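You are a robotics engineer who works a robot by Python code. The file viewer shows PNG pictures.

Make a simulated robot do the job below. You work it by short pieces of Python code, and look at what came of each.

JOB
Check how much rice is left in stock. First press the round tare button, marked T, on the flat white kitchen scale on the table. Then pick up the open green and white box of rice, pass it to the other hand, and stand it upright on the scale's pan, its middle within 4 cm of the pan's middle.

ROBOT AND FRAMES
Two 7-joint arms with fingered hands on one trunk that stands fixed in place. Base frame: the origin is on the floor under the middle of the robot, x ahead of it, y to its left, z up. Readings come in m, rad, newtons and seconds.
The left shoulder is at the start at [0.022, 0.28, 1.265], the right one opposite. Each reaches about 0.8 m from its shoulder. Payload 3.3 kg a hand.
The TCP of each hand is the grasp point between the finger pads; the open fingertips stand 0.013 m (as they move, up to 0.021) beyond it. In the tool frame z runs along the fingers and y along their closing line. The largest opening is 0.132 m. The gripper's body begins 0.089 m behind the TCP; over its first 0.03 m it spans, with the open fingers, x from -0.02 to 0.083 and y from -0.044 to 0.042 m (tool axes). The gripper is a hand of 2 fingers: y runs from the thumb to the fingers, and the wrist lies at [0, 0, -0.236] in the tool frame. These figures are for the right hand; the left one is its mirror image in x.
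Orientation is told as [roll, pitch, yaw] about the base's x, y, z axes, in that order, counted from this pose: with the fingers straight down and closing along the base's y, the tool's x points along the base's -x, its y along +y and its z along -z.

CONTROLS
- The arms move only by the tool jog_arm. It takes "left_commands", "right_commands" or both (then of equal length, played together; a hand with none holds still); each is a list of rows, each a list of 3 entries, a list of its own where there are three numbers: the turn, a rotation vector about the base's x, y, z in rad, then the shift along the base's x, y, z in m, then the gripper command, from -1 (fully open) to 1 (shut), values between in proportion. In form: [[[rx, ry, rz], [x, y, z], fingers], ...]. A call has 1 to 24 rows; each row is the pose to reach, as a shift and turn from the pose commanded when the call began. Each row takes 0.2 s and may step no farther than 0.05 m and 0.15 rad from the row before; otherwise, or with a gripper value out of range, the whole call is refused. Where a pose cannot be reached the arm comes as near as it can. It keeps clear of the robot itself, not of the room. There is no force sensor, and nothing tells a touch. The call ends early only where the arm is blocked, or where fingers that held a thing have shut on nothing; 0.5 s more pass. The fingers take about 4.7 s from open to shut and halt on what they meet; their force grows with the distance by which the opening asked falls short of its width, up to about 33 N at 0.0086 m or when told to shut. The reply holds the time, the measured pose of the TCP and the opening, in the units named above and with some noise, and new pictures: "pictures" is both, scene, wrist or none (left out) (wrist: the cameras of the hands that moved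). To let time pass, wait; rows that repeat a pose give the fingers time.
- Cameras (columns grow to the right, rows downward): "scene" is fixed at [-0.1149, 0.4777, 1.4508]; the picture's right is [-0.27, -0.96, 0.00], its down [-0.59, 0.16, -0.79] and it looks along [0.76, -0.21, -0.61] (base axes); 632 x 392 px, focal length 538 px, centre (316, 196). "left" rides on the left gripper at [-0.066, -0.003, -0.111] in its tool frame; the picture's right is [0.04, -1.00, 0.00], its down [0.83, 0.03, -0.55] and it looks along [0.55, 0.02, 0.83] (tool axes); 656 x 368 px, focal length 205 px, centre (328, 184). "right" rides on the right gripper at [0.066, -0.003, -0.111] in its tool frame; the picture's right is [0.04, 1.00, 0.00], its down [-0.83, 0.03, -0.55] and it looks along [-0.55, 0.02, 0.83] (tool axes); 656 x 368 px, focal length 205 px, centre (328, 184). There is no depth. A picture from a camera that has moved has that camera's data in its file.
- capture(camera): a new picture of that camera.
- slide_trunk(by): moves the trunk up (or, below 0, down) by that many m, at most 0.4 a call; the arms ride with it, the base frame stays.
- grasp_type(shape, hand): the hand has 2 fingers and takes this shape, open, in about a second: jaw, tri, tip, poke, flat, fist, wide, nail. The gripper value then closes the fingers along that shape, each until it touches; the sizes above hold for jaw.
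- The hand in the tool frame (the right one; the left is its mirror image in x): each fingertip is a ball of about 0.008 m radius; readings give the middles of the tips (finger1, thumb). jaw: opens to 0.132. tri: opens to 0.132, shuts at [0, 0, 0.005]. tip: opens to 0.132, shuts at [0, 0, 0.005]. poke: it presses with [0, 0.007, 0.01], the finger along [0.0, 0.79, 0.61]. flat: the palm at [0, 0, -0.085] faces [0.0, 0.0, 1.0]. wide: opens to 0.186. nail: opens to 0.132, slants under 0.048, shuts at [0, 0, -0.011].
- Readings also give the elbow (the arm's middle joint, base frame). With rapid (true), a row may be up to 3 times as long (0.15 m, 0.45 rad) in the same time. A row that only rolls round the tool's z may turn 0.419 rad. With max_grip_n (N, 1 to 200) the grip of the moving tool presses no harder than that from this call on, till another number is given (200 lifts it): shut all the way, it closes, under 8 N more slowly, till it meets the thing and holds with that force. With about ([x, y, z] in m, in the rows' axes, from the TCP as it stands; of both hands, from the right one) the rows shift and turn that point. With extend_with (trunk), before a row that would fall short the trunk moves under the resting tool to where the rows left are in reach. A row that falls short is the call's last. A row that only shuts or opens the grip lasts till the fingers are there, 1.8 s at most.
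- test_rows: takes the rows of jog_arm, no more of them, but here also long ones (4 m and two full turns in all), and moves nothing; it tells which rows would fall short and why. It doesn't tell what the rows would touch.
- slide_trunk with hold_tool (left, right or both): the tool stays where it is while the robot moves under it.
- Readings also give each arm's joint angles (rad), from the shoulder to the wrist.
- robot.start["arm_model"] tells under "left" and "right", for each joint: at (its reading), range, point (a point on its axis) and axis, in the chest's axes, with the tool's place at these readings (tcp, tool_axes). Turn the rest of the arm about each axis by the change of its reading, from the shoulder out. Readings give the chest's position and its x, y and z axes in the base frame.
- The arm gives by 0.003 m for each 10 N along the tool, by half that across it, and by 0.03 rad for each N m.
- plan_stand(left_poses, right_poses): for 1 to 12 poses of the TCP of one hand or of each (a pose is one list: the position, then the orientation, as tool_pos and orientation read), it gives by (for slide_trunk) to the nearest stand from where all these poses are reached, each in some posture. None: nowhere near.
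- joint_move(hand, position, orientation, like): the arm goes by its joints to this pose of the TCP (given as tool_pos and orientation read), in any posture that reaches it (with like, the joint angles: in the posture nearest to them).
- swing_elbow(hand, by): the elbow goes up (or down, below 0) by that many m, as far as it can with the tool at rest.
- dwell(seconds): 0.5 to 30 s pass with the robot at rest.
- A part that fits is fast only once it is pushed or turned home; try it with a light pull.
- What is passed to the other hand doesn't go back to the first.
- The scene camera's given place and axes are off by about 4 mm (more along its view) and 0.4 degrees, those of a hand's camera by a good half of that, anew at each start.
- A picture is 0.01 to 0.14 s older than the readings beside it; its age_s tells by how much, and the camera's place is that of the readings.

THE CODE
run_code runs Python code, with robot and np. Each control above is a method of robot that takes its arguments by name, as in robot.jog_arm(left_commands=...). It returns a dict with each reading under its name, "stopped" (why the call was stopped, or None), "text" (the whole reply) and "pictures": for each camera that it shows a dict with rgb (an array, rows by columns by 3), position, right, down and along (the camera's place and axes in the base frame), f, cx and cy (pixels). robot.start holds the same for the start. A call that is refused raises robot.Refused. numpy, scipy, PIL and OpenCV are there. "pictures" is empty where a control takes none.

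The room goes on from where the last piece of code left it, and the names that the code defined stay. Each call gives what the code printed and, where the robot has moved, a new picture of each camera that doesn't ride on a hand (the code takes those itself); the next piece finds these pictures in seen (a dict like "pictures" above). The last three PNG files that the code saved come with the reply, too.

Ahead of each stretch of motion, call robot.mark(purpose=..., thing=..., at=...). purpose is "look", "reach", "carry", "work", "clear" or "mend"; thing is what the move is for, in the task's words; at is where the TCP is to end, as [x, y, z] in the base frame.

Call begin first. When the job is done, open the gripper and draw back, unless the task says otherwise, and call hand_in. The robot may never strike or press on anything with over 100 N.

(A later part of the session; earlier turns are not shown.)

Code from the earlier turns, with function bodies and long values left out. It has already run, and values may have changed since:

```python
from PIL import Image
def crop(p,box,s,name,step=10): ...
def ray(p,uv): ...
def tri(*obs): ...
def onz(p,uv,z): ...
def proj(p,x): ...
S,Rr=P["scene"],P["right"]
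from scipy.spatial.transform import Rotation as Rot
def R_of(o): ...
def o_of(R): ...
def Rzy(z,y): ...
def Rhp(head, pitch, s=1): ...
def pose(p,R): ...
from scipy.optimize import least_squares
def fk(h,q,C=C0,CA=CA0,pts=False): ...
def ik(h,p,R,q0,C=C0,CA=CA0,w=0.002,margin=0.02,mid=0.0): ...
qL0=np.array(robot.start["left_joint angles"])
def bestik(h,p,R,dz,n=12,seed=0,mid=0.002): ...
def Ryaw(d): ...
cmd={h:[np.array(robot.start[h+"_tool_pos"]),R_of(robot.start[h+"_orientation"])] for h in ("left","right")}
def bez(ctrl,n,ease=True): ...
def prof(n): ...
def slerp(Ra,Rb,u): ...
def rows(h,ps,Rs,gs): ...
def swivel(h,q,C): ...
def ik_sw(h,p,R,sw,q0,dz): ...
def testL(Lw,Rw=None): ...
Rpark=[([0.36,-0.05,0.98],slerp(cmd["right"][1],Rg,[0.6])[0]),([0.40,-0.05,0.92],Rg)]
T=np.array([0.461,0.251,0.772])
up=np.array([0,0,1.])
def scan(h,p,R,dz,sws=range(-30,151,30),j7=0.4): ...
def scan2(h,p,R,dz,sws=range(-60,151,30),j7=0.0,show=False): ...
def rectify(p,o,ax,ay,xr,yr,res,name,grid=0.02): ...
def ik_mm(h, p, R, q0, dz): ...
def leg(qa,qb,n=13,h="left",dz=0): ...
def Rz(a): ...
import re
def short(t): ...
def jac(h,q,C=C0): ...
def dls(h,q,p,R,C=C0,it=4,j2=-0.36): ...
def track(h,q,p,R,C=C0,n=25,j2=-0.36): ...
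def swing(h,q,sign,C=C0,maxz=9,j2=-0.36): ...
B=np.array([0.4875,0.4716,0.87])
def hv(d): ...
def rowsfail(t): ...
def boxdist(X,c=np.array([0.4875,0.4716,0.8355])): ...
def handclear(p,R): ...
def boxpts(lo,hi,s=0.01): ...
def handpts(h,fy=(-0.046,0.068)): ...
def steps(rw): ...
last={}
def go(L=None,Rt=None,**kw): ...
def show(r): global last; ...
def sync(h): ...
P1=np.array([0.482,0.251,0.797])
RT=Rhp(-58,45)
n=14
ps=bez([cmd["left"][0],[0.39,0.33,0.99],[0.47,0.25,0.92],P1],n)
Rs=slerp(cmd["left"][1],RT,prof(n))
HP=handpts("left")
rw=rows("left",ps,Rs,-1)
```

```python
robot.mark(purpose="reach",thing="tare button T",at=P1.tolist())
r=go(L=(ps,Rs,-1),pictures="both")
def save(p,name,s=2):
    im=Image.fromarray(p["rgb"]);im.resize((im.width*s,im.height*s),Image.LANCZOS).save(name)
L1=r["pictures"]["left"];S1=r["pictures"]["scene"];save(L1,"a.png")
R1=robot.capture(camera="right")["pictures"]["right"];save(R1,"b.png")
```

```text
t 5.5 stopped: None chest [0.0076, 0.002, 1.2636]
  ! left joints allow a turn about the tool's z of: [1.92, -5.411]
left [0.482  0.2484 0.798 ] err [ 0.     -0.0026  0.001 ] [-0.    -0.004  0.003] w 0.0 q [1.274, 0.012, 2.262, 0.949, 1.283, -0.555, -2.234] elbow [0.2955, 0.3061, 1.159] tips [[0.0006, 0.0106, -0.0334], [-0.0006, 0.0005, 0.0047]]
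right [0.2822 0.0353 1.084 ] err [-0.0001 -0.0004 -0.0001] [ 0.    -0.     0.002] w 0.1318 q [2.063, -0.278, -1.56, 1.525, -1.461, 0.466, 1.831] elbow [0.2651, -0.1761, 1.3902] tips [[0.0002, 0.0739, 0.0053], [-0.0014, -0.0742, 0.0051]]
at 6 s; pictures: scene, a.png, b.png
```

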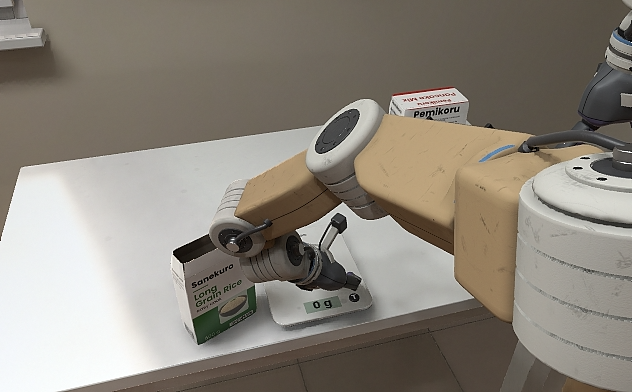

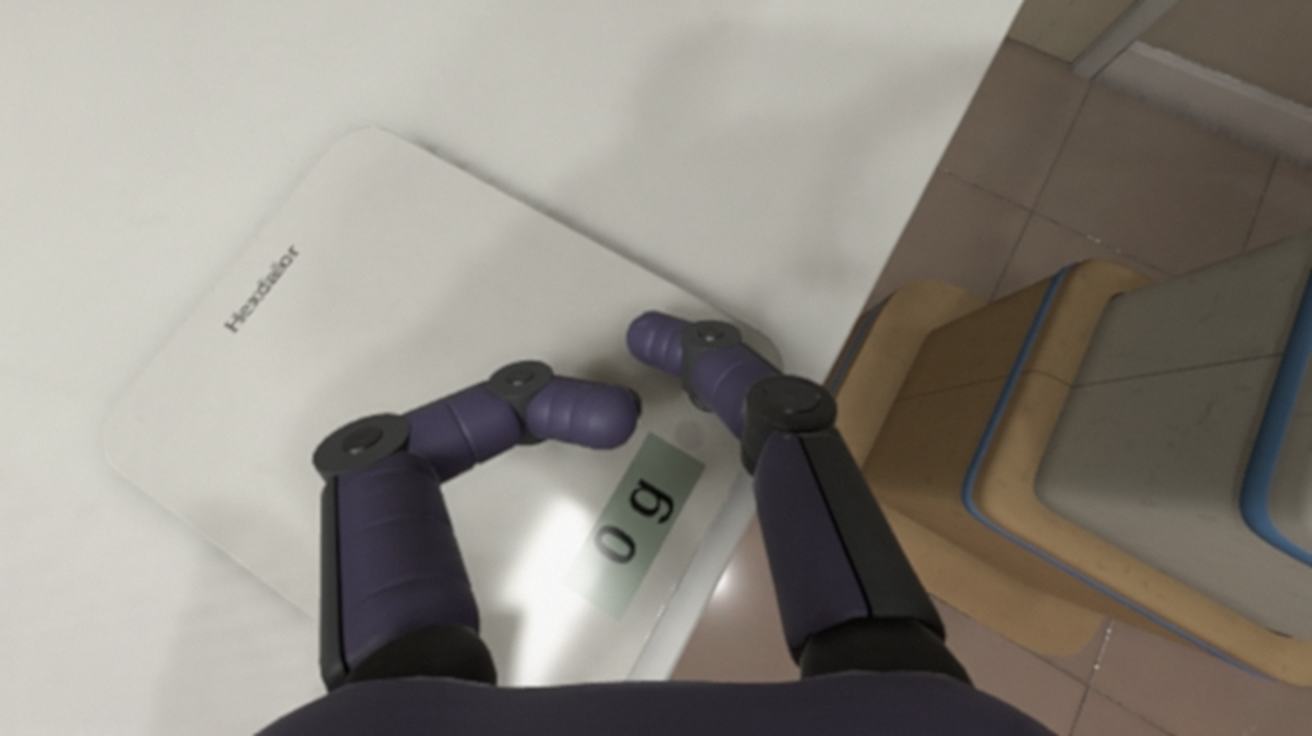

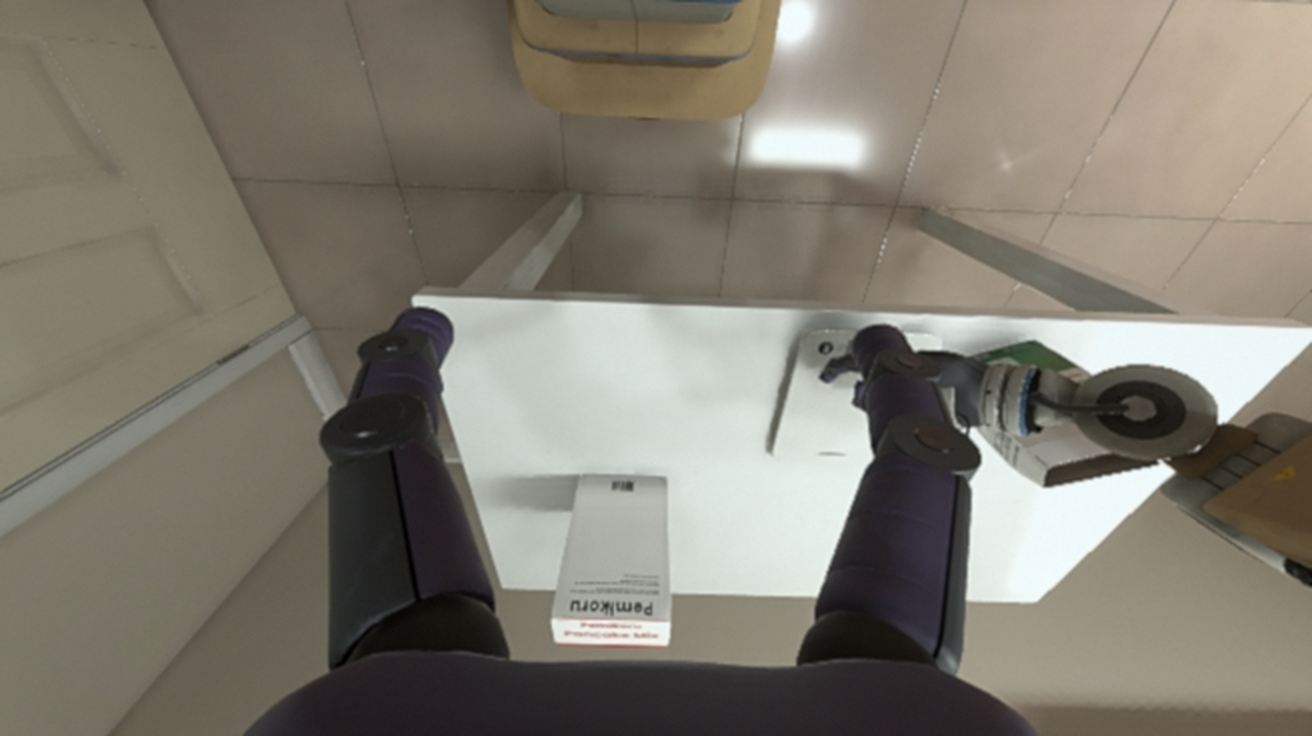

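```python
q=np.array(last["left_joint angles"]);q2,why,qs=swing("left",q,-1)
cl=[]
for qq in qs[::5]:
    PP=jac("left",qq)[3];seg=np.vstack([np.linspace(PP[3],PP[4],10),np.linspace(PP[4],PP[5],5)]);cl.append(boxdist(seg).min())
print(why,q2,min(cl),jac("left",q2)[3][3])
if min(cl)>0.085:
    robot.mark(purpose="reach",thing="tare button T",at=P1.tolist())
    r=robot.swing_elbow(hand="left",by=-0.16);show(r)
```

```text
extreme [ 0.5167  0.0796  0.76    0.9017 -1.3537 -1.0661  1.1505] 0.11255303989041844 [0.1794 0.3229 1.0225]
t 7.3 stopped: None chest [0.0068, 0.0015, 1.2636]
  ! left hand out of reach, approached as far as the arm can: row 1
left [0.483  0.2473 0.7991] err [ 0.001  -0.0037  0.0021] [-0.001  0.001 -0.   ] w 0.0 q [0.798, -0.262, 1.093, 1.087, 0.997, -1.532, -1.225] elbow [0.2355, 0.232, 1.0711] tips [[0.0006, 0.0106, -0.0334], [-0.0006, 0.0005, 0.0047]]
right [0.2821 0.0352 1.084 ] err [-0.0002 -0.0005 -0.0001] [0. 0. 0.] w 0.1318 q [2.066, -0.279, -1.56, 1.522, -1.463, 0.469, 1.827] elbow [0.2626, -0.1727, 1.3928] tips [[0.0002, 0.0739, 0.0053], [-0.0014, -0.0742, 0.0051]]
at 7 s; pictures: scene
```

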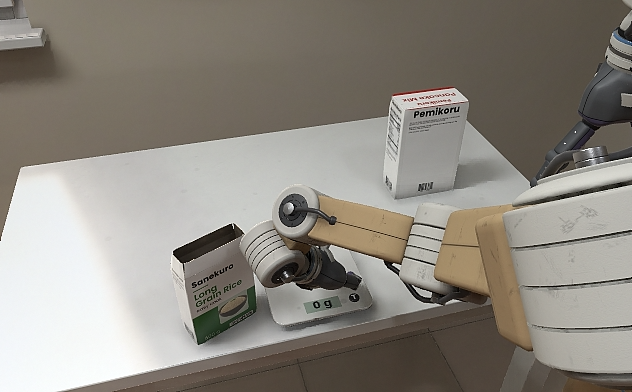

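```python
q=np.array(last["left_joint angles"]);q2,why,qs=swing("left",q,-1)
for qq in qs[::8]:print(qq.round(2),jac("left",qq)[3][3])
L2=robot.capture(camera="left")["pictures"]["left"];S2=robot.capture(camera="scene")["pictures"]["scene"]
crop(L2,(270,140,410,320),6,"a.png");crop(S2,(160,210,280,355),8,"b.png")
```

```text
[ 0.8  -0.26  1.09  1.09  1.   -1.53 -1.23] [0.2346 0.2292 1.0712]
[ 0.75 -0.29  1.06  1.16  0.78 -1.57 -1.01] [0.2236 0.2205 1.062 ]
[ 0.71 -0.31  1.07  1.21  0.55 -1.59 -0.8 ] [0.215  0.2141 1.0558]
[ 0.69 -0.33  1.1   1.25  0.31 -1.6  -0.6 ] [0.2089 0.2102 1.0515]
[ 0.67 -0.33  1.15  1.26  0.06 -1.61 -0.41] [0.2049 0.2092 1.0485]
[ 0.66 -0.33  1.2   1.26 -0.18 -1.61 -0.21] [0.2028 0.2116 1.0459]
[ 0.66 -0.31  1.24  1.23 -0.43 -1.6  -0.01] [0.2017 0.2175 1.0433]
[ 0.66 -0.27  1.27  1.19 -0.67 -1.59  0.19] [0.2011 0.2273 1.0402]
[ 0.64 -0.23  1.27  1.13 -0.89 -1.56  0.4 ] [0.1999 0.2413 1.0365]
[ 0.62 -0.16  1.23  1.05 -1.09 -1.5   0.62] [0.1973 0.2596 1.0321]
[ 0.59 -0.08  1.12  0.97 -1.24 -1.39  0.83] [0.1926 0.2812 1.0278]
[ 0.56  0.    0.95  0.92 -1.33 -1.24  1.01] [0.1868 0.3034 1.0248]
at 7 s; pictures: a.png, b.png
```

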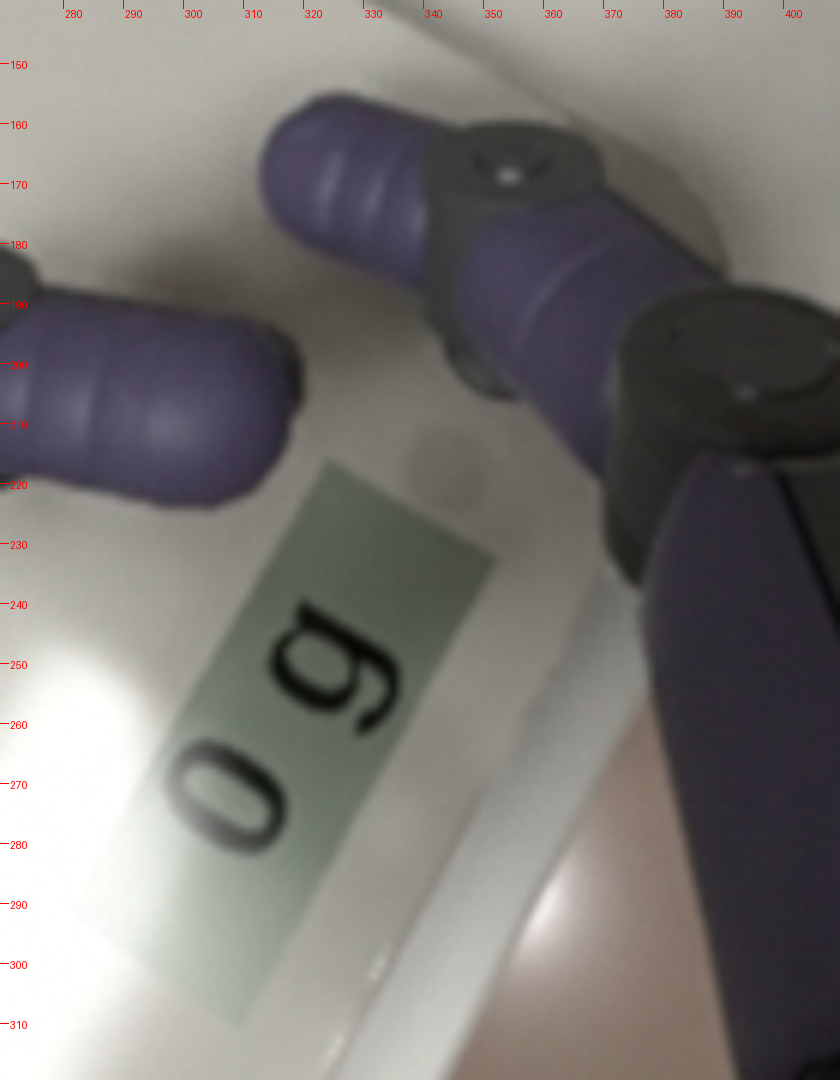

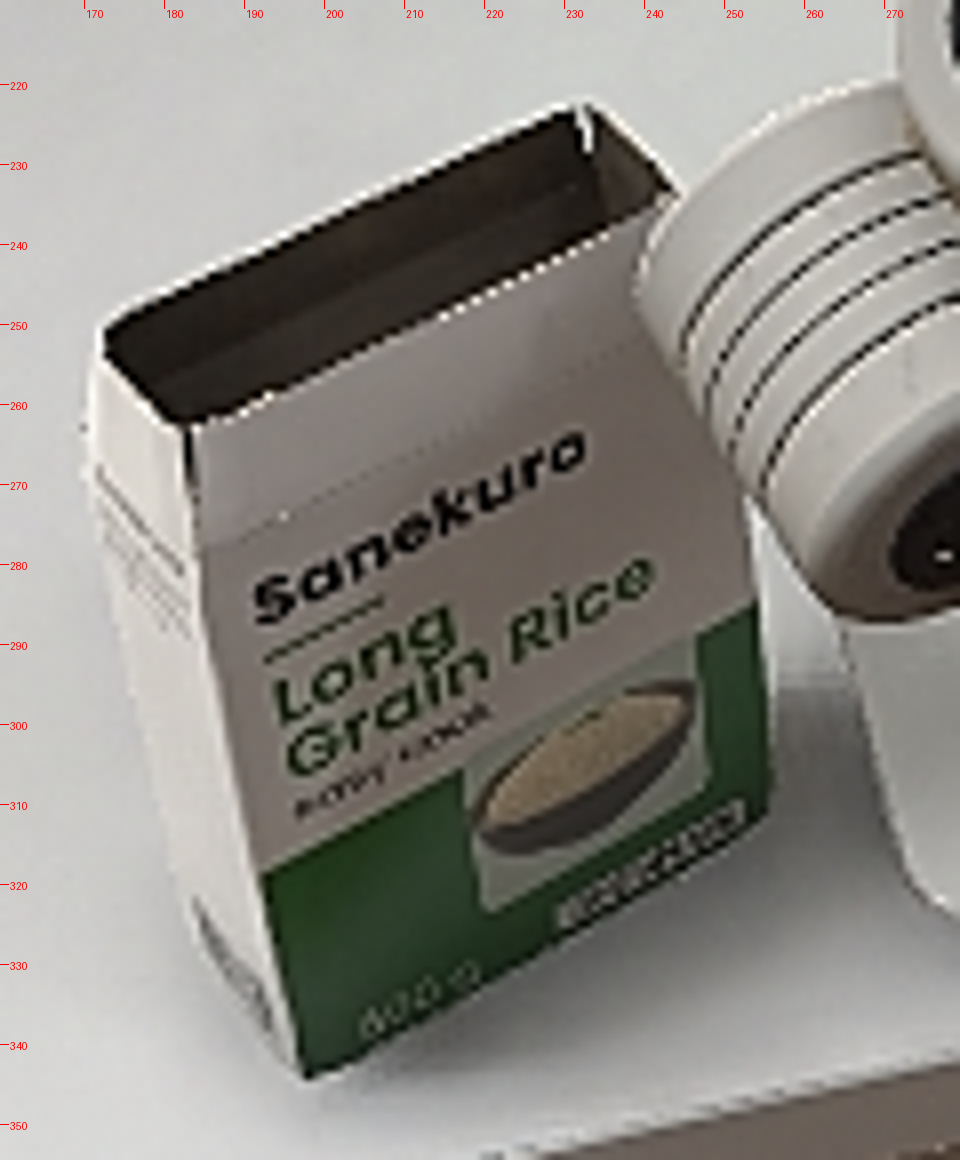

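```python
feat=[("disp near right",(341.3,305.7),(352.3,232.8),(422.6,169.4)),("disp far right",(337.3,295.2),(324.2,215.8),(421.3,177.3)),("disp near left",(306.6,313.3),(309,310.5),None),("stain",(343.7,300.3),(344.3,217.8),(419.5,172.7)),("logo",(295.5,236),(130.5,144),(416,226))]
for n,a,b,c in feat:
    Lc=L1 if n=="logo" else L2
    x,e=tri((S,a),(Lc,b));print(n,x,e,"scene px resid",proj(S,onz(Lc,b,x[2]))-a, tri((Rr,c),(Lc,b)) if c else "",onz(Lc,b,0.765),onz(S,a,0.765))
tip=np.array(last["left_tool_pos"])+R_of(last["left_orientation"])@np.array(last["left_fingertips"][1])
print("tip",tip,proj(L2,tip),proj(S2,tip),proj(Rr,tip))
R2=robot.capture(camera="right")["pictures"]["right"]
crop(S2,(320,260,380,320),14,"a.png",5);crop(R2,(395,160,440,205),18,"b.png",5)
for pt in (90,80):
  Rb=Rhp(-67.7,pt)
  pre=[(T,RT),(T+up*.03,RT),(B+hv(-67.7)*0.11,Rb),(B,Rb),(B+up*.04,Rb),([0.52,0.30,0.91],Rhp(-85,pt))]
  print(pt,[rowsfail(testL(pre+[(H,Rhp(-110,pt))],Rpark)) for H in ([0.5,0.12,0.90],[0.46,0.12,0.9],[0.5,0.17,0.9])])
```

```text
disp near right [0.4484 0.2729 0.7611] [0.0032, 0.0032] scene px resid [3.8348 0.0552] (array([0.4484, 0.27  , 0.7711]), [0.0, 0.0]) [0.4478 0.2699 0.765 ] [0.446  0.2771 0.765 ]
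disp far right [0.4738 0.2722 0.7591] [0.0028, 0.0028] scene px resid [3.3091 0.1995] (array([0.4706, 0.271 , 0.773 ]), [0.0019, 0.0019]) [0.4725 0.2696 0.765 ] [0.4697 0.2766 0.765 ]
disp near left [0.4485 0.3346 0.7608] [0.0012, 0.0012] scene px resid [1.352  0.4387]  [0.4483 0.332  0.765 ] [0.4459 0.3364 0.765 ]
stain [0.4591 0.2656 0.7606] [0.0028, 0.0028] scene px resid [ 3.3107 -0.0169] (array([0.458 , 0.2642, 0.7717]), [0.001, 0.001]) [0.4585 0.2632 0.765 ] [0.4561 0.2697 0.765 ]
logo [0.6551 0.3039 0.7506] [0.004, 0.004] scene px resid [-1.0138 -3.9714] (array([0.6199, 0.2975, 0.7858]), [0.0004, 0.0004]) [0.6445 0.3014 0.765 ] [0.6335 0.3086 0.765 ]
tip [0.4854 0.2444 0.7962] [324.7454 169.452 ] [353.1948 271.9661] [411.3997 187.8746]
90 ['[7:the arm woul:0.05/0.122]', '[7:joint 5, 6 a:0.131/0.314]', 'OK']
80 ['OK', '[7:the arm woul:0.083/0.192]', 'OK']
at 7 s; pictures: scene, a.png, b.png
```

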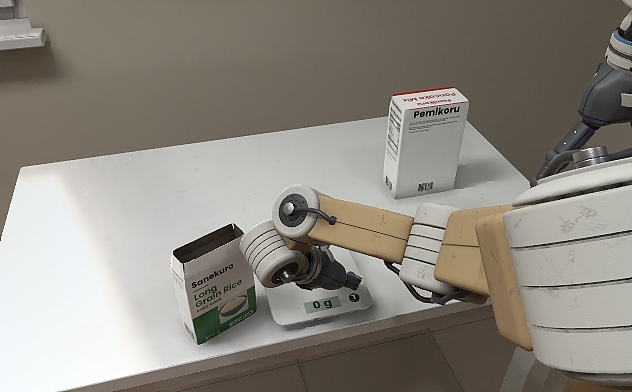

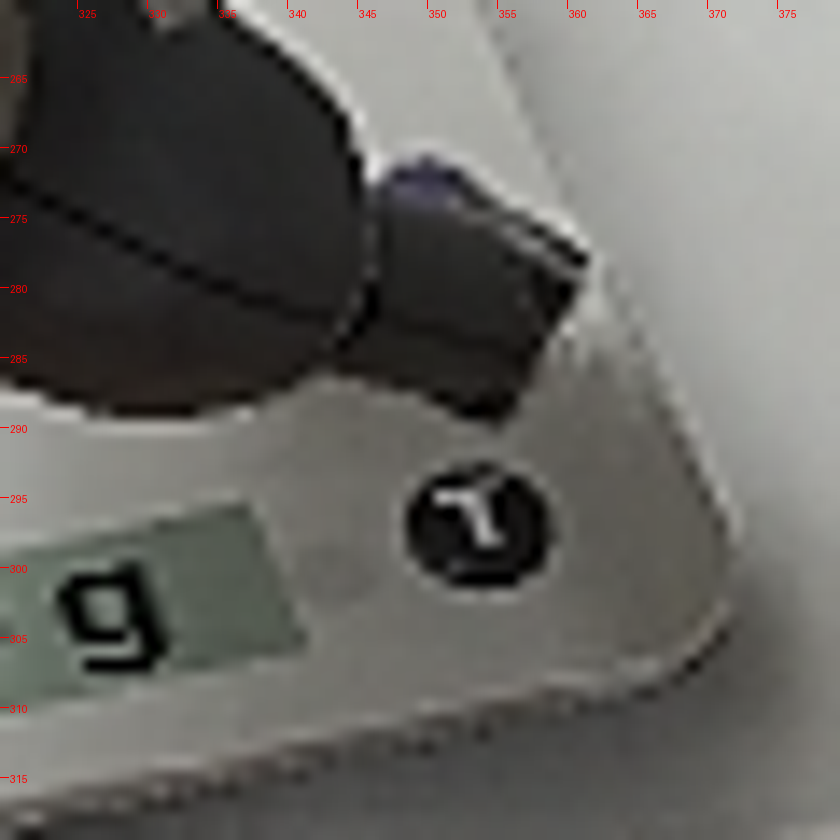

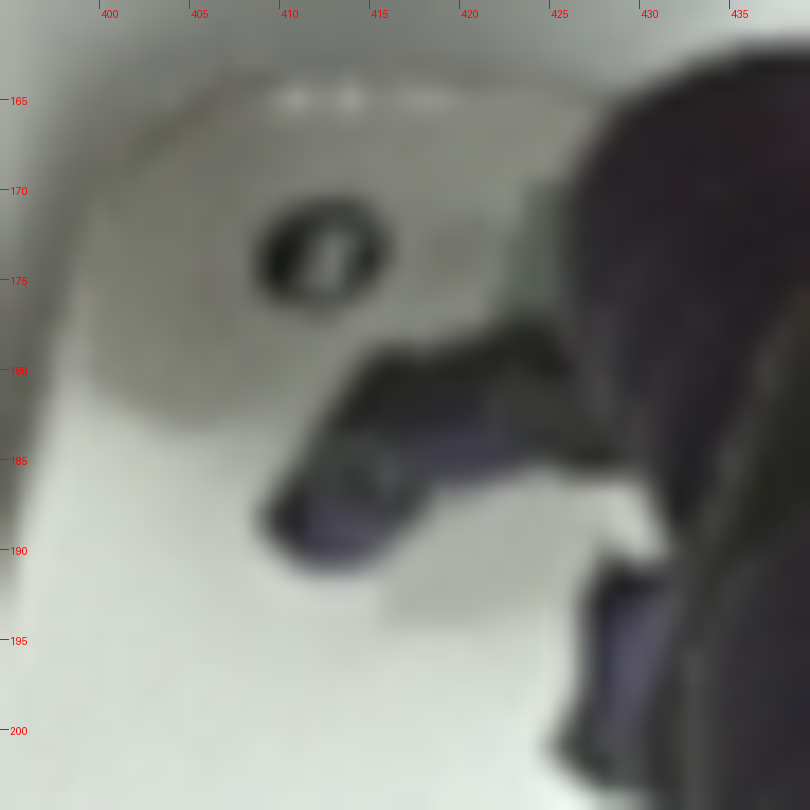

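```python
def adj(p,d):
    Bm=np.column_stack([p["right"],p["down"],p["along"]]);B2=Bm@Rot.from_rotvec(d[3:]).as_matrix()
    q=dict(p);q["position"]=p["position"]+Bm@d[:3];q["right"],q["down"],q["along"]=B2.T;return q
p0=np.array(robot.start["left_tool_pos"])
known=[("scene",S,p0+[0,0.0739,-0.0052],proj(S,p0+[0,0.081,-0.0075]),1.5),("scene",S,p0+[0,-0.0754,-0.0057],proj(S,p0+[0,-0.069,-0.0075]),1.5),
 ("scene",S2,tip,(350,275.3),1.0),("right",R2,tip,(413,188.2),0.7),("left",L2,tip,(325.5,167.7),1.0)]
F={"dnr":[("scene",S,(341.3,305.7)),("left",L2,(352.3,232.8)),("right",R2,(423.6,169.6))],
 "dfr":[("scene",S,(337.3,295.2)),("left",L2,(324.2,215.8)),("right",Rr,(421.3,177.3))],
 "dnl":[("scene",S,(306.6,313.3)),("left",L2,(309,310.5))],
 "stain":[("scene",S,(343.7,300.3)),("left",L2,(344.3,217.8)),("right",Rr,(419.5,172.7))],
 "logo":[("scene",S,(295.5,236)),("left",L1,(130.5,144)),("right",Rr,(416,226))],
 "T":[("scene",S,(353.7,297)),("right",Rr,(412,173.2)),("right",R2,(412.3,173.7))],
 "FL":[("scene",S,(197.5,344.3)),("right",Rr,(516.5,169.3))],"FR":[("scene",S,(256,311)),("right",Rr,(469.5,182))],
 "gL":[("scene",S,(192,318.7)),("right",Rr,(537.5,182.5))],"gR":[("scene",S,(254,284.5)),("right",Rr,(484,196.3))],
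 "foldL":[("scene",S,(185,278.5)),("right",Rr,(576,208))],"flapFL":[("scene",S,(183.5,262.8)),("right",Rr,(586,219.3))],
 "flapFR":[("scene",S2,(244,233.5)),("right",Rr,(522,232.5))],"flapBR":[("scene",S2,(232.5,222.3)),("right",Rr,(521,243))],"flapBL":[("scene",S2,(172.5,250.5)),("right",Rr,(579.5,231))]}
def BA(known,F):
    names=list(F);x0=np.r_[np.zeros(18),np.concatenate([tri(*[(o[1],o[2]) for o in F[n]])[0] for n in names])]
    ci={"scene":0,"left":6,"right":12};sg=np.r_[.004,.004,.007,[.007]*3,[.0025]*3,[.004]*3,[.0025]*3,[.004]*3]
    def f(x):
        r=[x[:18]/sg]
        for c,p,X,uv,s in known:r.append((proj(adj(p,x[ci[c]:ci[c]+6]),X)-uv)/s)
        for i,n in enumerate(names):
            for c,p,uv in F[n]:r.append((proj(adj(p,x[ci[c]:ci[c]+6]),x[18+3*i:21+3*i])-uv)/0.7)
        return np.concatenate(r)
    s=least_squares(f,x0,x_scale=0.003);cov=np.linalg.inv(s.jac.T@s.jac)
    print("rms",np.sqrt(np.mean(s.fun**2)),np.abs(s.fun).max());print(s.x[:18].reshape(3,6))
    X={n:s.x[18+3*i:21+3*i] for i,n in enumerate(names)}
    for i,n in enumerate(names):print(n,X[n],np.sqrt(np.diag(cov))[18+3*i:21+3*i])
    return {c:s.x[i:i+6] for c,i in ci.items()},X
D,X=BA(known,F)
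```

```text
rms 0.3308104954096347 1.0005336347266238
[[ 0.0028  0.0013  0.0034  0.007   0.0035  0.0021]
 [-0.0003  0.001   0.0018 -0.0004  0.0001 -0.0032]
 [-0.0012 -0.0003  0.0004 -0.0003 -0.0027 -0.0008]]
dnr [0.4483 0.2705 0.7689] [0.0008 0.0007 0.002 ]
dfr [0.4719 0.2705 0.7694] [0.0009 0.0007 0.0022]
dnl [0.4485 0.3303 0.7692] [0.0009 0.001  0.0021]
stain [0.4585 0.264  0.7688] [0.0008 0.0007 0.0021]
logo [0.633  0.3011 0.7726] [0.0034 0.001  0.0032]
T [0.4604 0.2452 0.7697] [0.0019 0.0011 0.0026]
FL [0.4472 0.507  0.754 ] [0.0021 0.0016 0.0028]
FR [0.4881 0.4065 0.7548] [0.0022 0.0014 0.0028]
gL [0.4471 0.5072 0.8146] [0.002  0.0015 0.0024]
gR [0.4889 0.4053 0.816 ] [0.0021 0.0013 0.0024]
foldL [0.4466 0.5054 0.9006] [0.0019 0.0014 0.002 ]
flapFL [0.4528 0.5034 0.9246] [0.0019 0.0014 0.0019]
flapFR [0.4935 0.4122 0.922 ] [0.0019 0.0012 0.0019]
flapBR [0.5212 0.4247 0.9237] [0.0021 0.0013 0.002 ]
flapBL [0.484  0.5164 0.9228] [0.0021 0.0015 0.002 ]
at 7 s; pictures: none, as the robot has not moved
```

```python
sync("left");RT=cmd["left"][1]
tipoff=RT@np.array(last["left_fingertips"][1])
Tt=np.array([0.4604,0.245,0.778])-tipoff
ps=bez([cmd["left"][0],Tt+up*0.017,Tt+up*0.006],4)
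print(robot.test_rows(left_commands=rows("left",np.vstack([ps,Tt-up*.005]),RT,-1))["text"])
robot.mark(purpose="reach",thing="tare button T",at=ps[-1].tolist())
r=go(L=(ps,RT,-1),pictures="both")
L3=r["pictures"]["left"];S3=r["pictures"]["scene"];R3=robot.capture(camera="right")["pictures"]["right"]
def tipnow(h="left",i=1): return np.array(last[h+"_tool_pos"])+R_of(last[h+"_orientation"])@np.array(last[h+"_fingertips"][i])
print(tipnow())
crop(L3,(240,130,400,290),6,"a.png");crop(S3,(320,270,380,330),12,"b.png",5);crop(R3,(395,155,440,200),14,"c.png",5)
```

```text
every row is in reach
left fingertips at the last pose, as now bent (base frame): [[0.454, 0.276, 0.799], [0.459, 0.247, 0.772]]
t 8.4 stopped: None chest [0.0059, 0.0009, 1.2632]
  ! left joints allow a turn about the tool's z of: [0.0, -5.411]
left [0.4584 0.2492 0.7858] err [ 0.0004  0.0013 -0.0011] [-0.001 -0.005  0.003] w 0.0 q [0.74, -0.279, 1.1, 1.154, 1.063, -1.571, -1.33] elbow [0.2242, 0.2242, 1.0554] tips [[0.0006, 0.0106, -0.0334], [-0.0006, 0.0005, 0.0047]]
right [0.2825 0.0355 1.0838] err [ 0.0002 -0.0002 -0.0003] [0. 0. 0.] w 0.1318 q [2.065, -0.279, -1.562, 1.522, -1.461, 0.468, 1.829] elbow [0.2617, -0.1744, 1.3912] tips [[0.0002, 0.0739, 0.0053], [-0.0014, -0.0742, 0.0051]]
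[0.4608 0.2463 0.7829]
at 8 s; pictures: scene, a.png, b.png, c.png
```

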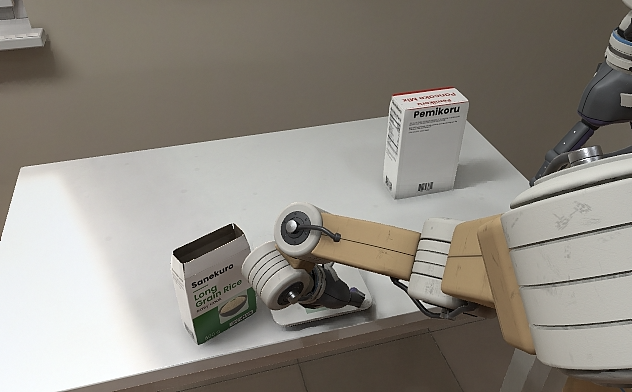

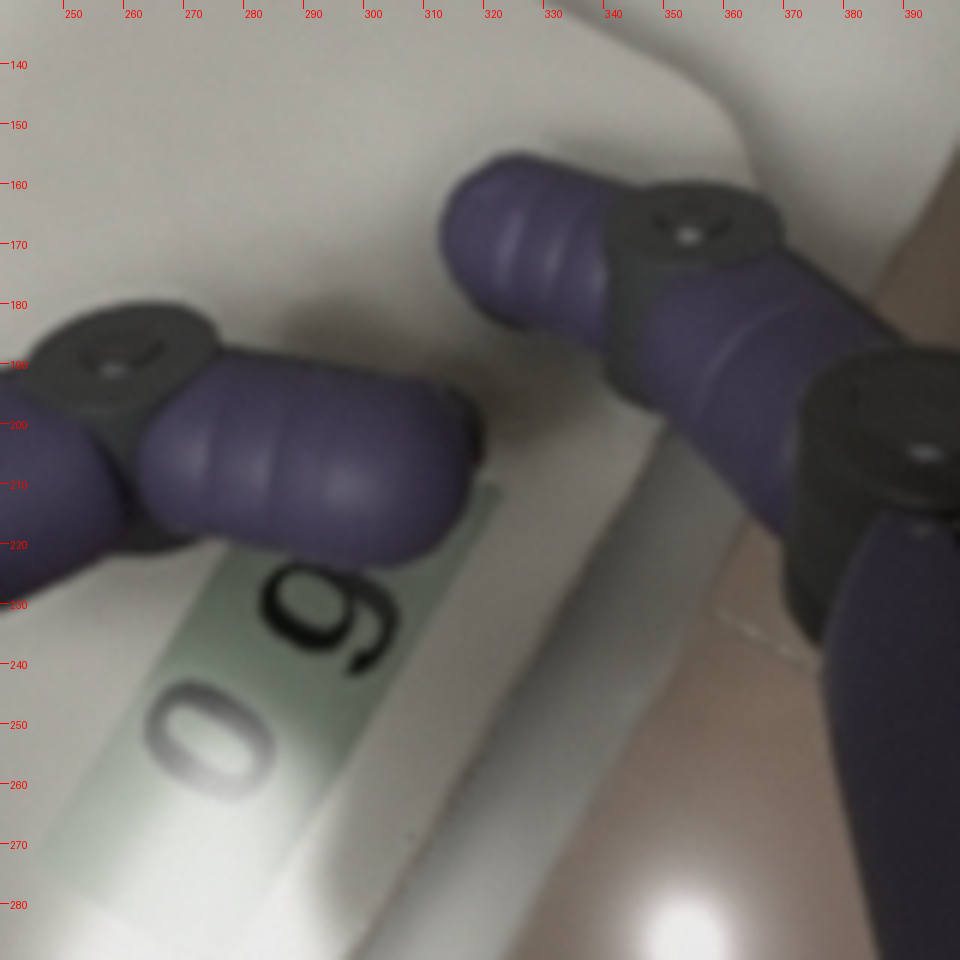

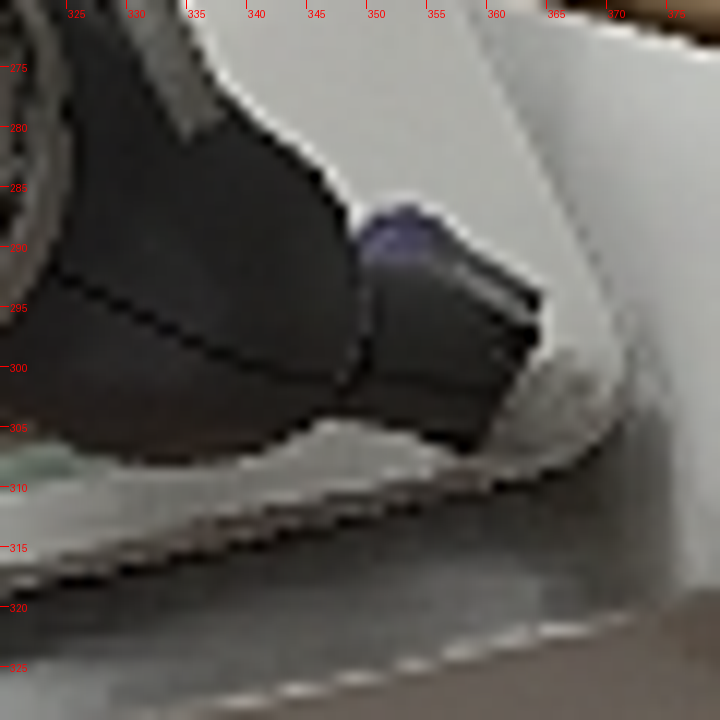

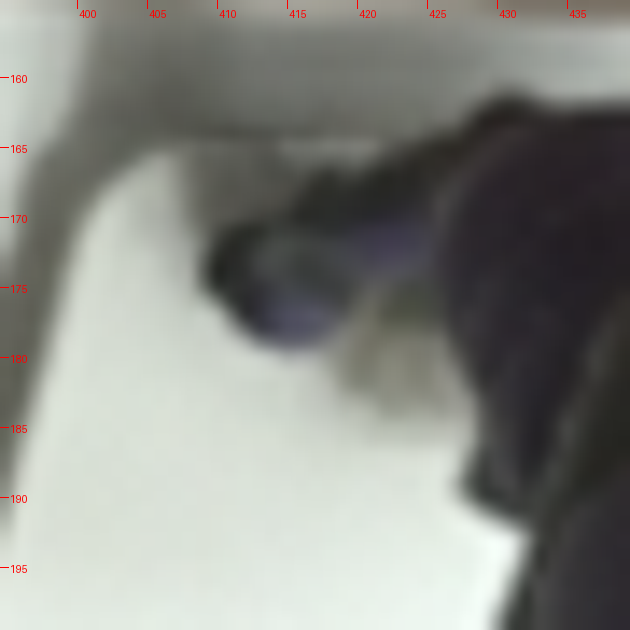

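```python
print(proj(adj(L3,D["left"]),X["dnr"]),proj(adj(L3,D["left"]),X["T"]))
c=cmd["left"][0].copy()
ps=[c+[-0.0003,-0.001,-0.004],c+[-0.0003,-0.001,-0.007],c+[-0.0003,-0.001,-0.009]]
robot.mark(purpose="work",thing="tare button T",at=ps[-1].tolist())
r=go(L=(ps,RT,-1),pictures="both");print(tipnow())
L4=r["pictures"]["left"];crop(L4,(240,130,400,290),6,"a.png")
```

```text
[323.9236 210.8813] [327.595  170.8336]
t 9.3 stopped: None chest [0.0044, 0.0008, 1.2642]
  ! left joints allow a turn about the tool's z of: [0.0, -5.411]
left [0.4569 0.2482 0.7811] err [-0.0008  0.0013  0.0032] [-0.005 -0.009 -0.001] w 0.0 q [0.754, -0.279, 1.147, 1.129, 1.025, -1.543, -1.328] elbow [0.226, 0.2261, 1.0598] tips [[0.0006, 0.0106, -0.0334], [0.0008, 0.0009, 0.0043]]
right [0.2808 0.0353 1.083 ] err [-0.0015 -0.0004 -0.0011] [0. 0. 0.] w 0.1318 q [2.065, -0.281, -1.566, 1.517, -1.461, 0.468, 1.824] elbow [0.2642, -0.1717, 1.3917] tips [[0.0002, 0.0739, 0.0053], [-0.0014, -0.0742, 0.0051]]
[0.459  0.2466 0.7775]
at 9 s; pictures: scene, a.png
```

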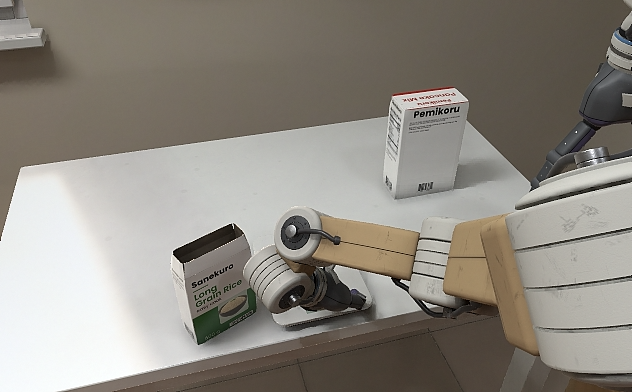

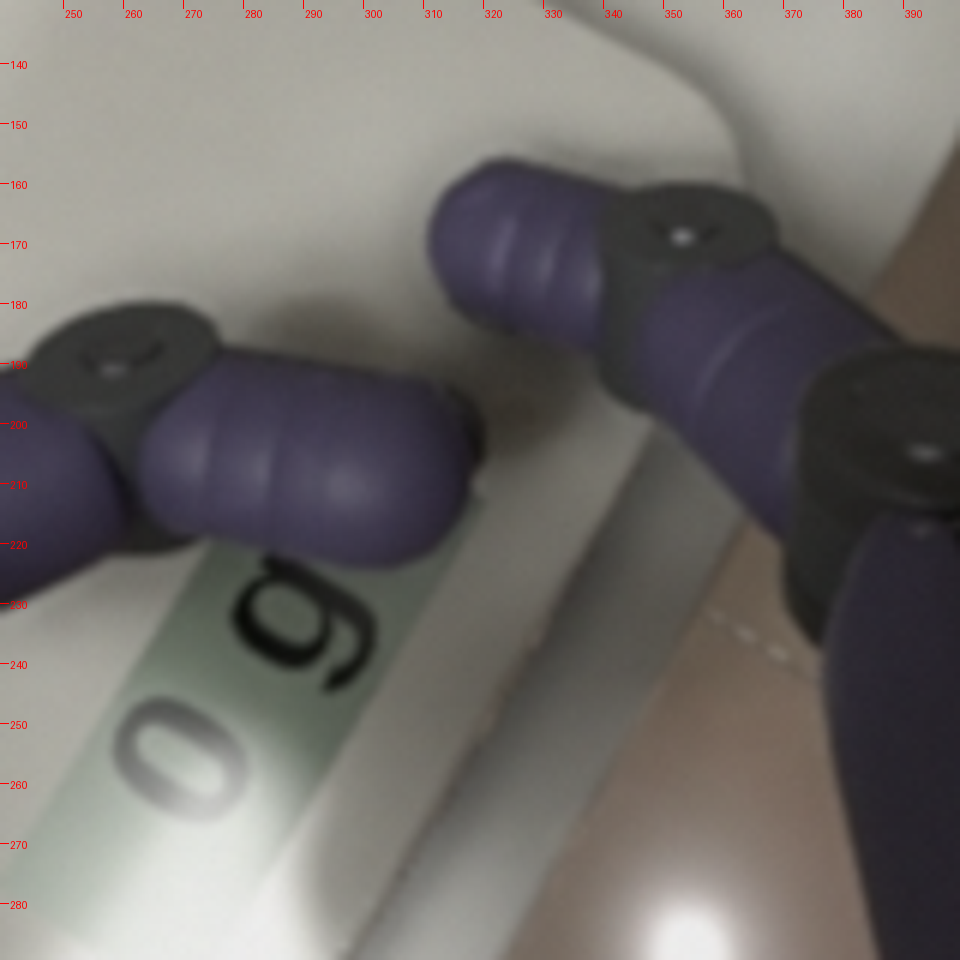

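```python
fl,fr=X["gL"],X["gR"];uB=(fl-fr)*[1,1,0];W=np.linalg.norm(uB);uB/=W;nB=np.array([uB[1],-uB[0],0])
hB=np.degrees(np.arctan2(-uB[1],-uB[0]))
print(W,hB,[(k,round((X[k]-fl)@nB,4),round((X[k]-fl)@uB,4)) for k in X if k[0] in "fF"])
Sa=adj(S,D["scene"]);print([((onz(Sa,uv,z)-fl)@nB).round(4) for uv,z in (((184.5,328),.754),((170.3,263),.9006))])
Bc=(fl+fr)/2+nB*0.02;Bc[2]=0.839;print(Bc)
boxdist.__defaults__=(Bc,)
B=np.r_[Bc[:2],0.872];Rb=Rhp(hB,78)
c=cmd["left"][0].copy()
tail=[(B+hv(hB)*0.11+up*0.02,Rb),(B,Rb),(B+up*.05,Rb),([0.48,0.28,0.93],Rhp(-85,78)),([0.44,0.10,0.96],Rhp(-105,78))]
for V in ([0.46,0.25,0.82],[0.47,0.27,0.86],[0.50,0.29,0.86]):
  for pt in (25,35,45,55):
    print(V,pt,[rowsfail(testL([(c+up*0.02,RT),(V,Rhp(hd,pt))]+tail,Rpark)) for hd in (-55,-40,-25,-10)])
```

```text
0.11018777921801079 -67.6725279790928 [('FL', np.float64(0.0001), np.float64(-0.0002)), ('FR', np.float64(-0.0003), np.float64(-0.1087)), ('foldL', np.float64(-0.0012), np.float64(-0.0015)), ('flapFL', np.float64(0.0038), np.float64(-0.0057)), ('flapFR', np.float64(0.0068), np.float64(-0.1055)), ('flapBR', np.float64(0.0372), np.float64(-0.1044)), ('flapBL', np.float64(0.0377), np.float64(-0.0055))]
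[np.float64(0.0413), np.float64(0.0393)]
[0.4865 0.4638 0.839 ]
[0.46, 0.25, 0.82] 25 ['[6, 7:joint 6 at i:0.126/0.209]', '[6, 7:joint 6 at i:0.126/0.209]', '[2, 7:joint 3, 5 a:0.003/0.07]', '[2, 7:joint 3 at i:0.003/0.122]']
[0.46, 0.25, 0.82] 35 ['[7:the arm woul:0.139/0.262]', '[7:the arm woul:0.139/0.262]', '[7:the arm woul:0.141/0.262]', '[2, 3, 4, 5, 6, 7:the arm woul:0.003/0.122]']
[0.46, 0.25, 0.82] 45 ['[7:the arm woul:0.14/0.262]', '[7:the arm woul:0.14/0.262]', '[7:the arm woul:0.141/0.262]', '[2, 7:the arm woul:0.004/0.14]']
[0.46, 0.25, 0.82] 55 ['[7:the arm woul:0.141/0.262]', '[7:the arm woul:0.14/0.262]', '[7:the arm woul:0.139/0.262]', '[2, 3, 7:the arm woul:0.005/0.192]']
[0.47, 0.27, 0.86] 25 ['[6, 7:joint 6 at i:0.126/0.209]', '[6, 7:joint 6 at i:0.126/0.209]', '[2, 7:joint 3, 5 a:0.02/0.209]', '[7:the arm woul:0.139/0.262]']
[0.47, 0.27, 0.86] 35 ['[7:the arm woul:0.14/0.262]', '[7:the arm woul:0.139/0.262]', '[7:the arm woul:0.141/0.262]', '[3, 4, 5, 6, 7:the arm woul:0.116/1.204]']
[0.47, 0.27, 0.86] 45 ['[7:the arm woul:0.139/0.262]', '[7:the arm woul:0.139/0.262]', '[7:the arm woul:0.141/0.262]', '[2, 7:the arm woul:0.005/0.07]']
[0.47, 0.27, 0.86] 55 ['[7:the arm woul:0.141/0.262]', '[7:the arm woul:0.139/0.262]', '[7:the arm woul:0.139/0.262]', '[2, 7:the arm woul:0.007/0.087]']
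[0.5, 0.29, 0.86] 25 ['[7:the arm woul:0.14/0.262]', '[6, 7:joint 6 at i:0.126/0.209]', '[7:the arm woul:0.139/0.262]', '[7:the arm woul:0.139/0.262]']
[0.5, 0.29, 0.86] 35 ['[7:the arm woul:0.139/0.262]', '[7:the arm woul:0.139/0.262]', '[7:the arm woul:0.14/0.262]', '[7:the arm woul:0.141/0.262]']
[0.5, 0.29, 0.86] 45 ['[7:the arm woul:0.139/0.262]', '[7:the arm woul:0.139/0.262]', '[7:the arm woul:0.14/0.262]', '[7:the arm woul:0.139/0.262]']
[0.5, 0.29, 0.86] 55 ['[7:the arm woul:0.14/0.262]', '[7:the arm woul:0.14/0.262]', '[7:the arm woul:0.139/0.262]', '[7:the arm woul:0.139/0.262]']
at 9 s; pictures: scene
```

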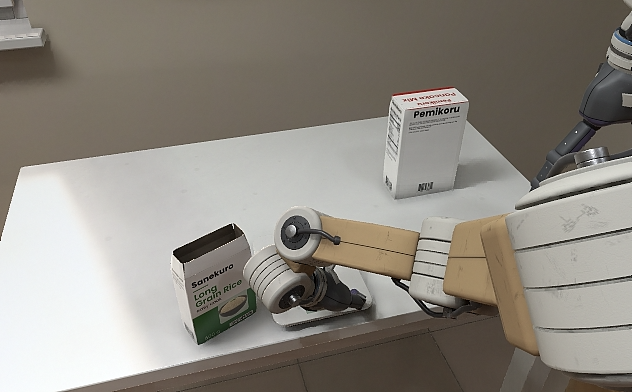

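```python
def testR(Rw):
    r=robot.test_rows(right_commands=rows("right",[w[0] for w in Rw],[w[1] for w in Rw],-1))
    return " | ".join(l for l in r["text"].split("\n") if "fingertips" not in l)
for pt in (88,78):
  Rb=Rhp(hB,pt)
  pre=[(c+up*0.03,RT),(B+hv(hB)*0.11+up*0.01,Rb),(B,Rb),(B+up*.04,Rb),([0.51,0.30,0.912],Rhp(-90,pt))]
  for hd in (-100,-120):
    print("left",pt,hd)
    for x in (0.44,0.47,0.50,0.52):
        print("  ",x,[rowsfail(testL(pre+[([x,y,0.905],Rhp(hd,pt))],Rpark))[-12:] for y in (0.19,0.16,0.13,0.10)])
for pt in (12,20):
  for hd in (80,60):
    print("right",pt,hd);Rg=Rhp(hd,pt)
    for x in (0.44,0.47,0.50,0.52):
        print("  ",x,[rowsfail(testR([([0.36,-0.03,0.98],slerp(cmd["right"][1],Rg,[0.6])[0]),(np.array([x,y,0.87])-hv(hd)*.1,Rg),(np.array([x,y,0.865])-hv(hd)*.02,Rg)]))[-12:] for y in (0.19,0.16,0.13,0.10)])
```

```text
left 88 -100
   0.44 ['0.084/0.105]', '0.097/0.105]', '0.115/0.105]', '0.129/0.105]']
   0.47 [':0.02/0.035]', 'OK', 'OK', 'OK']
   0.5 ['OK', 'OK', 'OK', '0.027/0.017]']
   0.52 ['OK', 'OK', '0.009/0.017]', '0.041/0.035]']
left 88 -120
   0.44 ['0.086/0.349]', '0.101/0.332]', '0.114/0.332]', '0.129/0.314]']
   0.47 [':0.028/0.14]', 'OK', 'OK', 'OK']
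   0.5 ['OK', 'OK', 'OK', '0.023/0.052]']
   0.52 ['OK', 'OK', '0.005/0.017]', '0.036/0.087]']
left 78 -100
   0.44 ['0.043/0.052]', '0.067/0.087]', ':0.09/0.087]', '0.123/0.105]']
   0.47 ['0.028/0.052]', 'OK', 'OK', 'l:0.005/0.0]']
   0.5 ['OK', 'OK', 'OK', 'OK']
   0.52 ['OK', 'OK', 'OK', '0.029/0.017]']
left 78 -120
   0.44 [':0.034/0.14]', '0.055/0.192]', '0.077/0.227]', '0.102/0.244]']
   0.47 ['OK', '0.013/0.052]', 'OK', '0.012/0.035]']
   0.5 ['OK', 'OK', 'OK', '0.019/0.052]']
   0.52 ['OK', 'OK', 'OK', '0.019/0.052]']
right 12 80
   0.44 ['OK', 'OK', 'OK', 'OK']
   0.47 ['s:0.031/0.0]', 's:0.006/0.0]', 'OK', 'OK']
   0.5 ['s:0.072/0.0]', 's:0.056/0.0]', 's:0.039/0.0]', 's:0.021/0.0]']
   0.52 ['0.009/0.035]', '0.005/0.017]', 's:0.081/0.0]', 's:0.068/0.0]']
right 12 60
   0.44 ['OK', 'OK', 'OK', 'OK']
   0.47 ['OK', 'OK', 'OK', 'OK']
   0.5 ['l:0.007/0.0]', 'OK', 'OK', 'OK']
   0.52 ['l:0.021/0.0]', 'OK', 'OK', 'OK']
right 20 80
   0.44 ['OK', 'OK', 'OK', 'OK']
   0.47 ['l:0.005/0.0]', 'OK', 'OK', 'OK']
   0.5 ['s:0.042/0.0]', 's:0.021/0.0]', 'OK', 'OK']
   0.52 ['s:0.074/0.0]', 's:0.056/0.0]', 's:0.039/0.0]', 's:0.021/0.0]']
right 20 60
   0.44 ['OK', 'OK', 'OK', 'OK']
   0.47 ['OK', 'OK', 'OK', 'OK']
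   0.5 ['OK', 'OK', 'OK', 'OK']
   0.52 ['OK', 'OK', 'OK', 'OK']
at 9 s; pictures: scene
```

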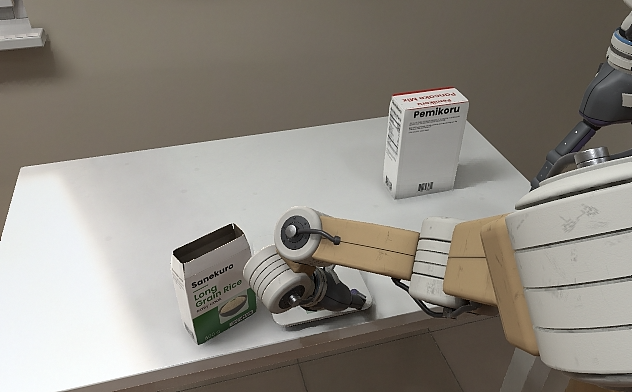

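```python
Rb=Rhp(hB,82);G0=B+hv(hB)*0.115+up*0.008
n=10
ps=bez([c,c+up*0.06,G0+[-0.03,-0.06,0],G0],n);Rs=slerp(RT,Rb,prof(n)**1.2)
print([boxdist(p+HP@R.T).min().round(3) for p,R in zip(ps,Rs)])
print(boxdist(G0+handpts("left",(-.083,.083))@Rb.T).min())
rw=rows("left",ps,Rs,-1);print(steps(rw),ps)
print(testL(list(zip(ps,Rs))+[(B,Rb),(B+up*.04,Rb),([0.515,0.30,0.912],Rhp(-92,82)),([0.495,0.14,0.908],Rhp(-120,82))]))
```

```text
[np.float64(0.064), np.float64(0.061), np.float64(0.051), np.float64(0.037), np.float64(0.029), np.float64(0.03), np.float64(0.031), np.float64(0.035), np.float64(0.036), np.float64(0.036)]
0.03640194083197354
(np.float64(0.02428352067353617), np.float64(0.1014805044809548)) [[0.4578 0.247  0.7828]
 [0.4592 0.2487 0.7972]
 [0.4649 0.2559 0.8196]
 [0.474  0.2677 0.8387]
 [0.4849 0.2829 0.8542]
 [0.4969 0.3004 0.8659]
 [0.5092 0.3197 0.8742]
 [0.5211 0.3403 0.8788]
 [0.528  0.3531 0.8799]
 [0.5302 0.3575 0.88  ]]
every row is in reach
at 9 s; pictures: scene
```

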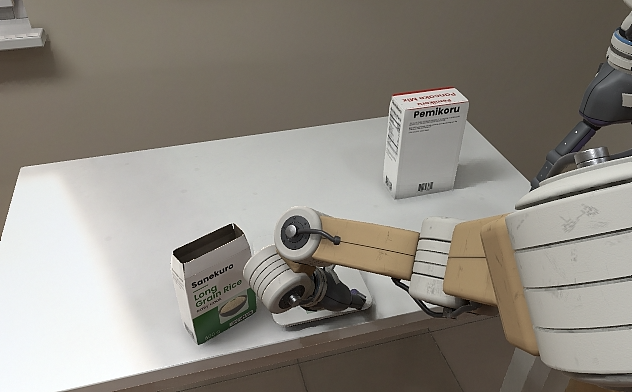

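```python
Rs=slerp(RT,Rb,prof(n)**1.05)
print([boxdist(p+HP@R.T).min().round(3) for p,R in zip(ps,Rs)])
robot.mark(purpose="reach",thing="box of rice",at=G0.tolist())
r=go(L=(ps,Rs,-1))
if np.linalg.norm(np.array(r["left_tool_pos"])-G0)<0.01:
    r=robot.grasp_type(shape="jaw",hand="left");show(r)
L5=robot.capture(camera="left")["pictures"]["left"];R5=robot.capture(camera="right")["pictures"]["right"]
save(L5,"a.png");save(R5,"b.png")
```

```text
[np.float64(0.064), np.float64(0.061), np.float64(0.05), np.float64(0.038), np.float64(0.032), np.float64(0.033), np.float64(0.033), np.float64(0.035), np.float64(0.036), np.float64(0.036)]
t 12.3 stopped: None chest [0.0084, 0.0029, 1.2648]
  ! left joints allow a turn about the tool's z of: [4.189, -4.014]
left [0.5287 0.3595 0.8794] err [-0.0015  0.002  -0.0006] [-0.004 -0.001 -0.003] w 0.0 q [0.99, 0.066, 0.117, 0.689, 0.948, -1.663, -0.677] elbow [0.2744, 0.3033, 1.1292] tips [[0.0006, 0.0106, -0.0334], [-0.0005, 0.0008, 0.0049]]
right [0.2812 0.0358 1.0837] err [-0.0011  0.0001 -0.0004] [0. 0. 0.] w 0.1318 q [2.065, -0.278, -1.56, 1.527, -1.463, 0.466, 1.833] elbow [0.2621, -0.1722, 1.3929] tips [[0.0002, 0.0739, 0.0053], [-0.0014, -0.0742, 0.0051]]
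t 13.2 stopped: None chest [0.0084, 0.0029, 1.2648]
left [0.5286 0.3597 0.8792] err [-0.0016  0.0022 -0.0008] [-0.004 -0.001 -0.003] w 0.124 q [0.991, 0.066, 0.119, 0.688, 0.946, -1.663, -0.677] elbow [0.2744, 0.3033, 1.1292] tips [[0.0, 0.0717, 0.0065], [0.0007, -0.072, 0.0062]]
right [0.2812 0.0358 1.0837] err [-0.0011  0.0001 -0.0004] [ 0.    -0.     0.002] w 0.1318 q [2.065, -0.278, -1.56, 1.527, -1.463, 0.466, 1.833] elbow [0.2621, -0.1722, 1.3929] tips [[0.0002, 0.0739, 0.0053], [-0.0014, -0.0742, 0.0051]]
at 13 s; pictures: scene, a.png, b.png
```

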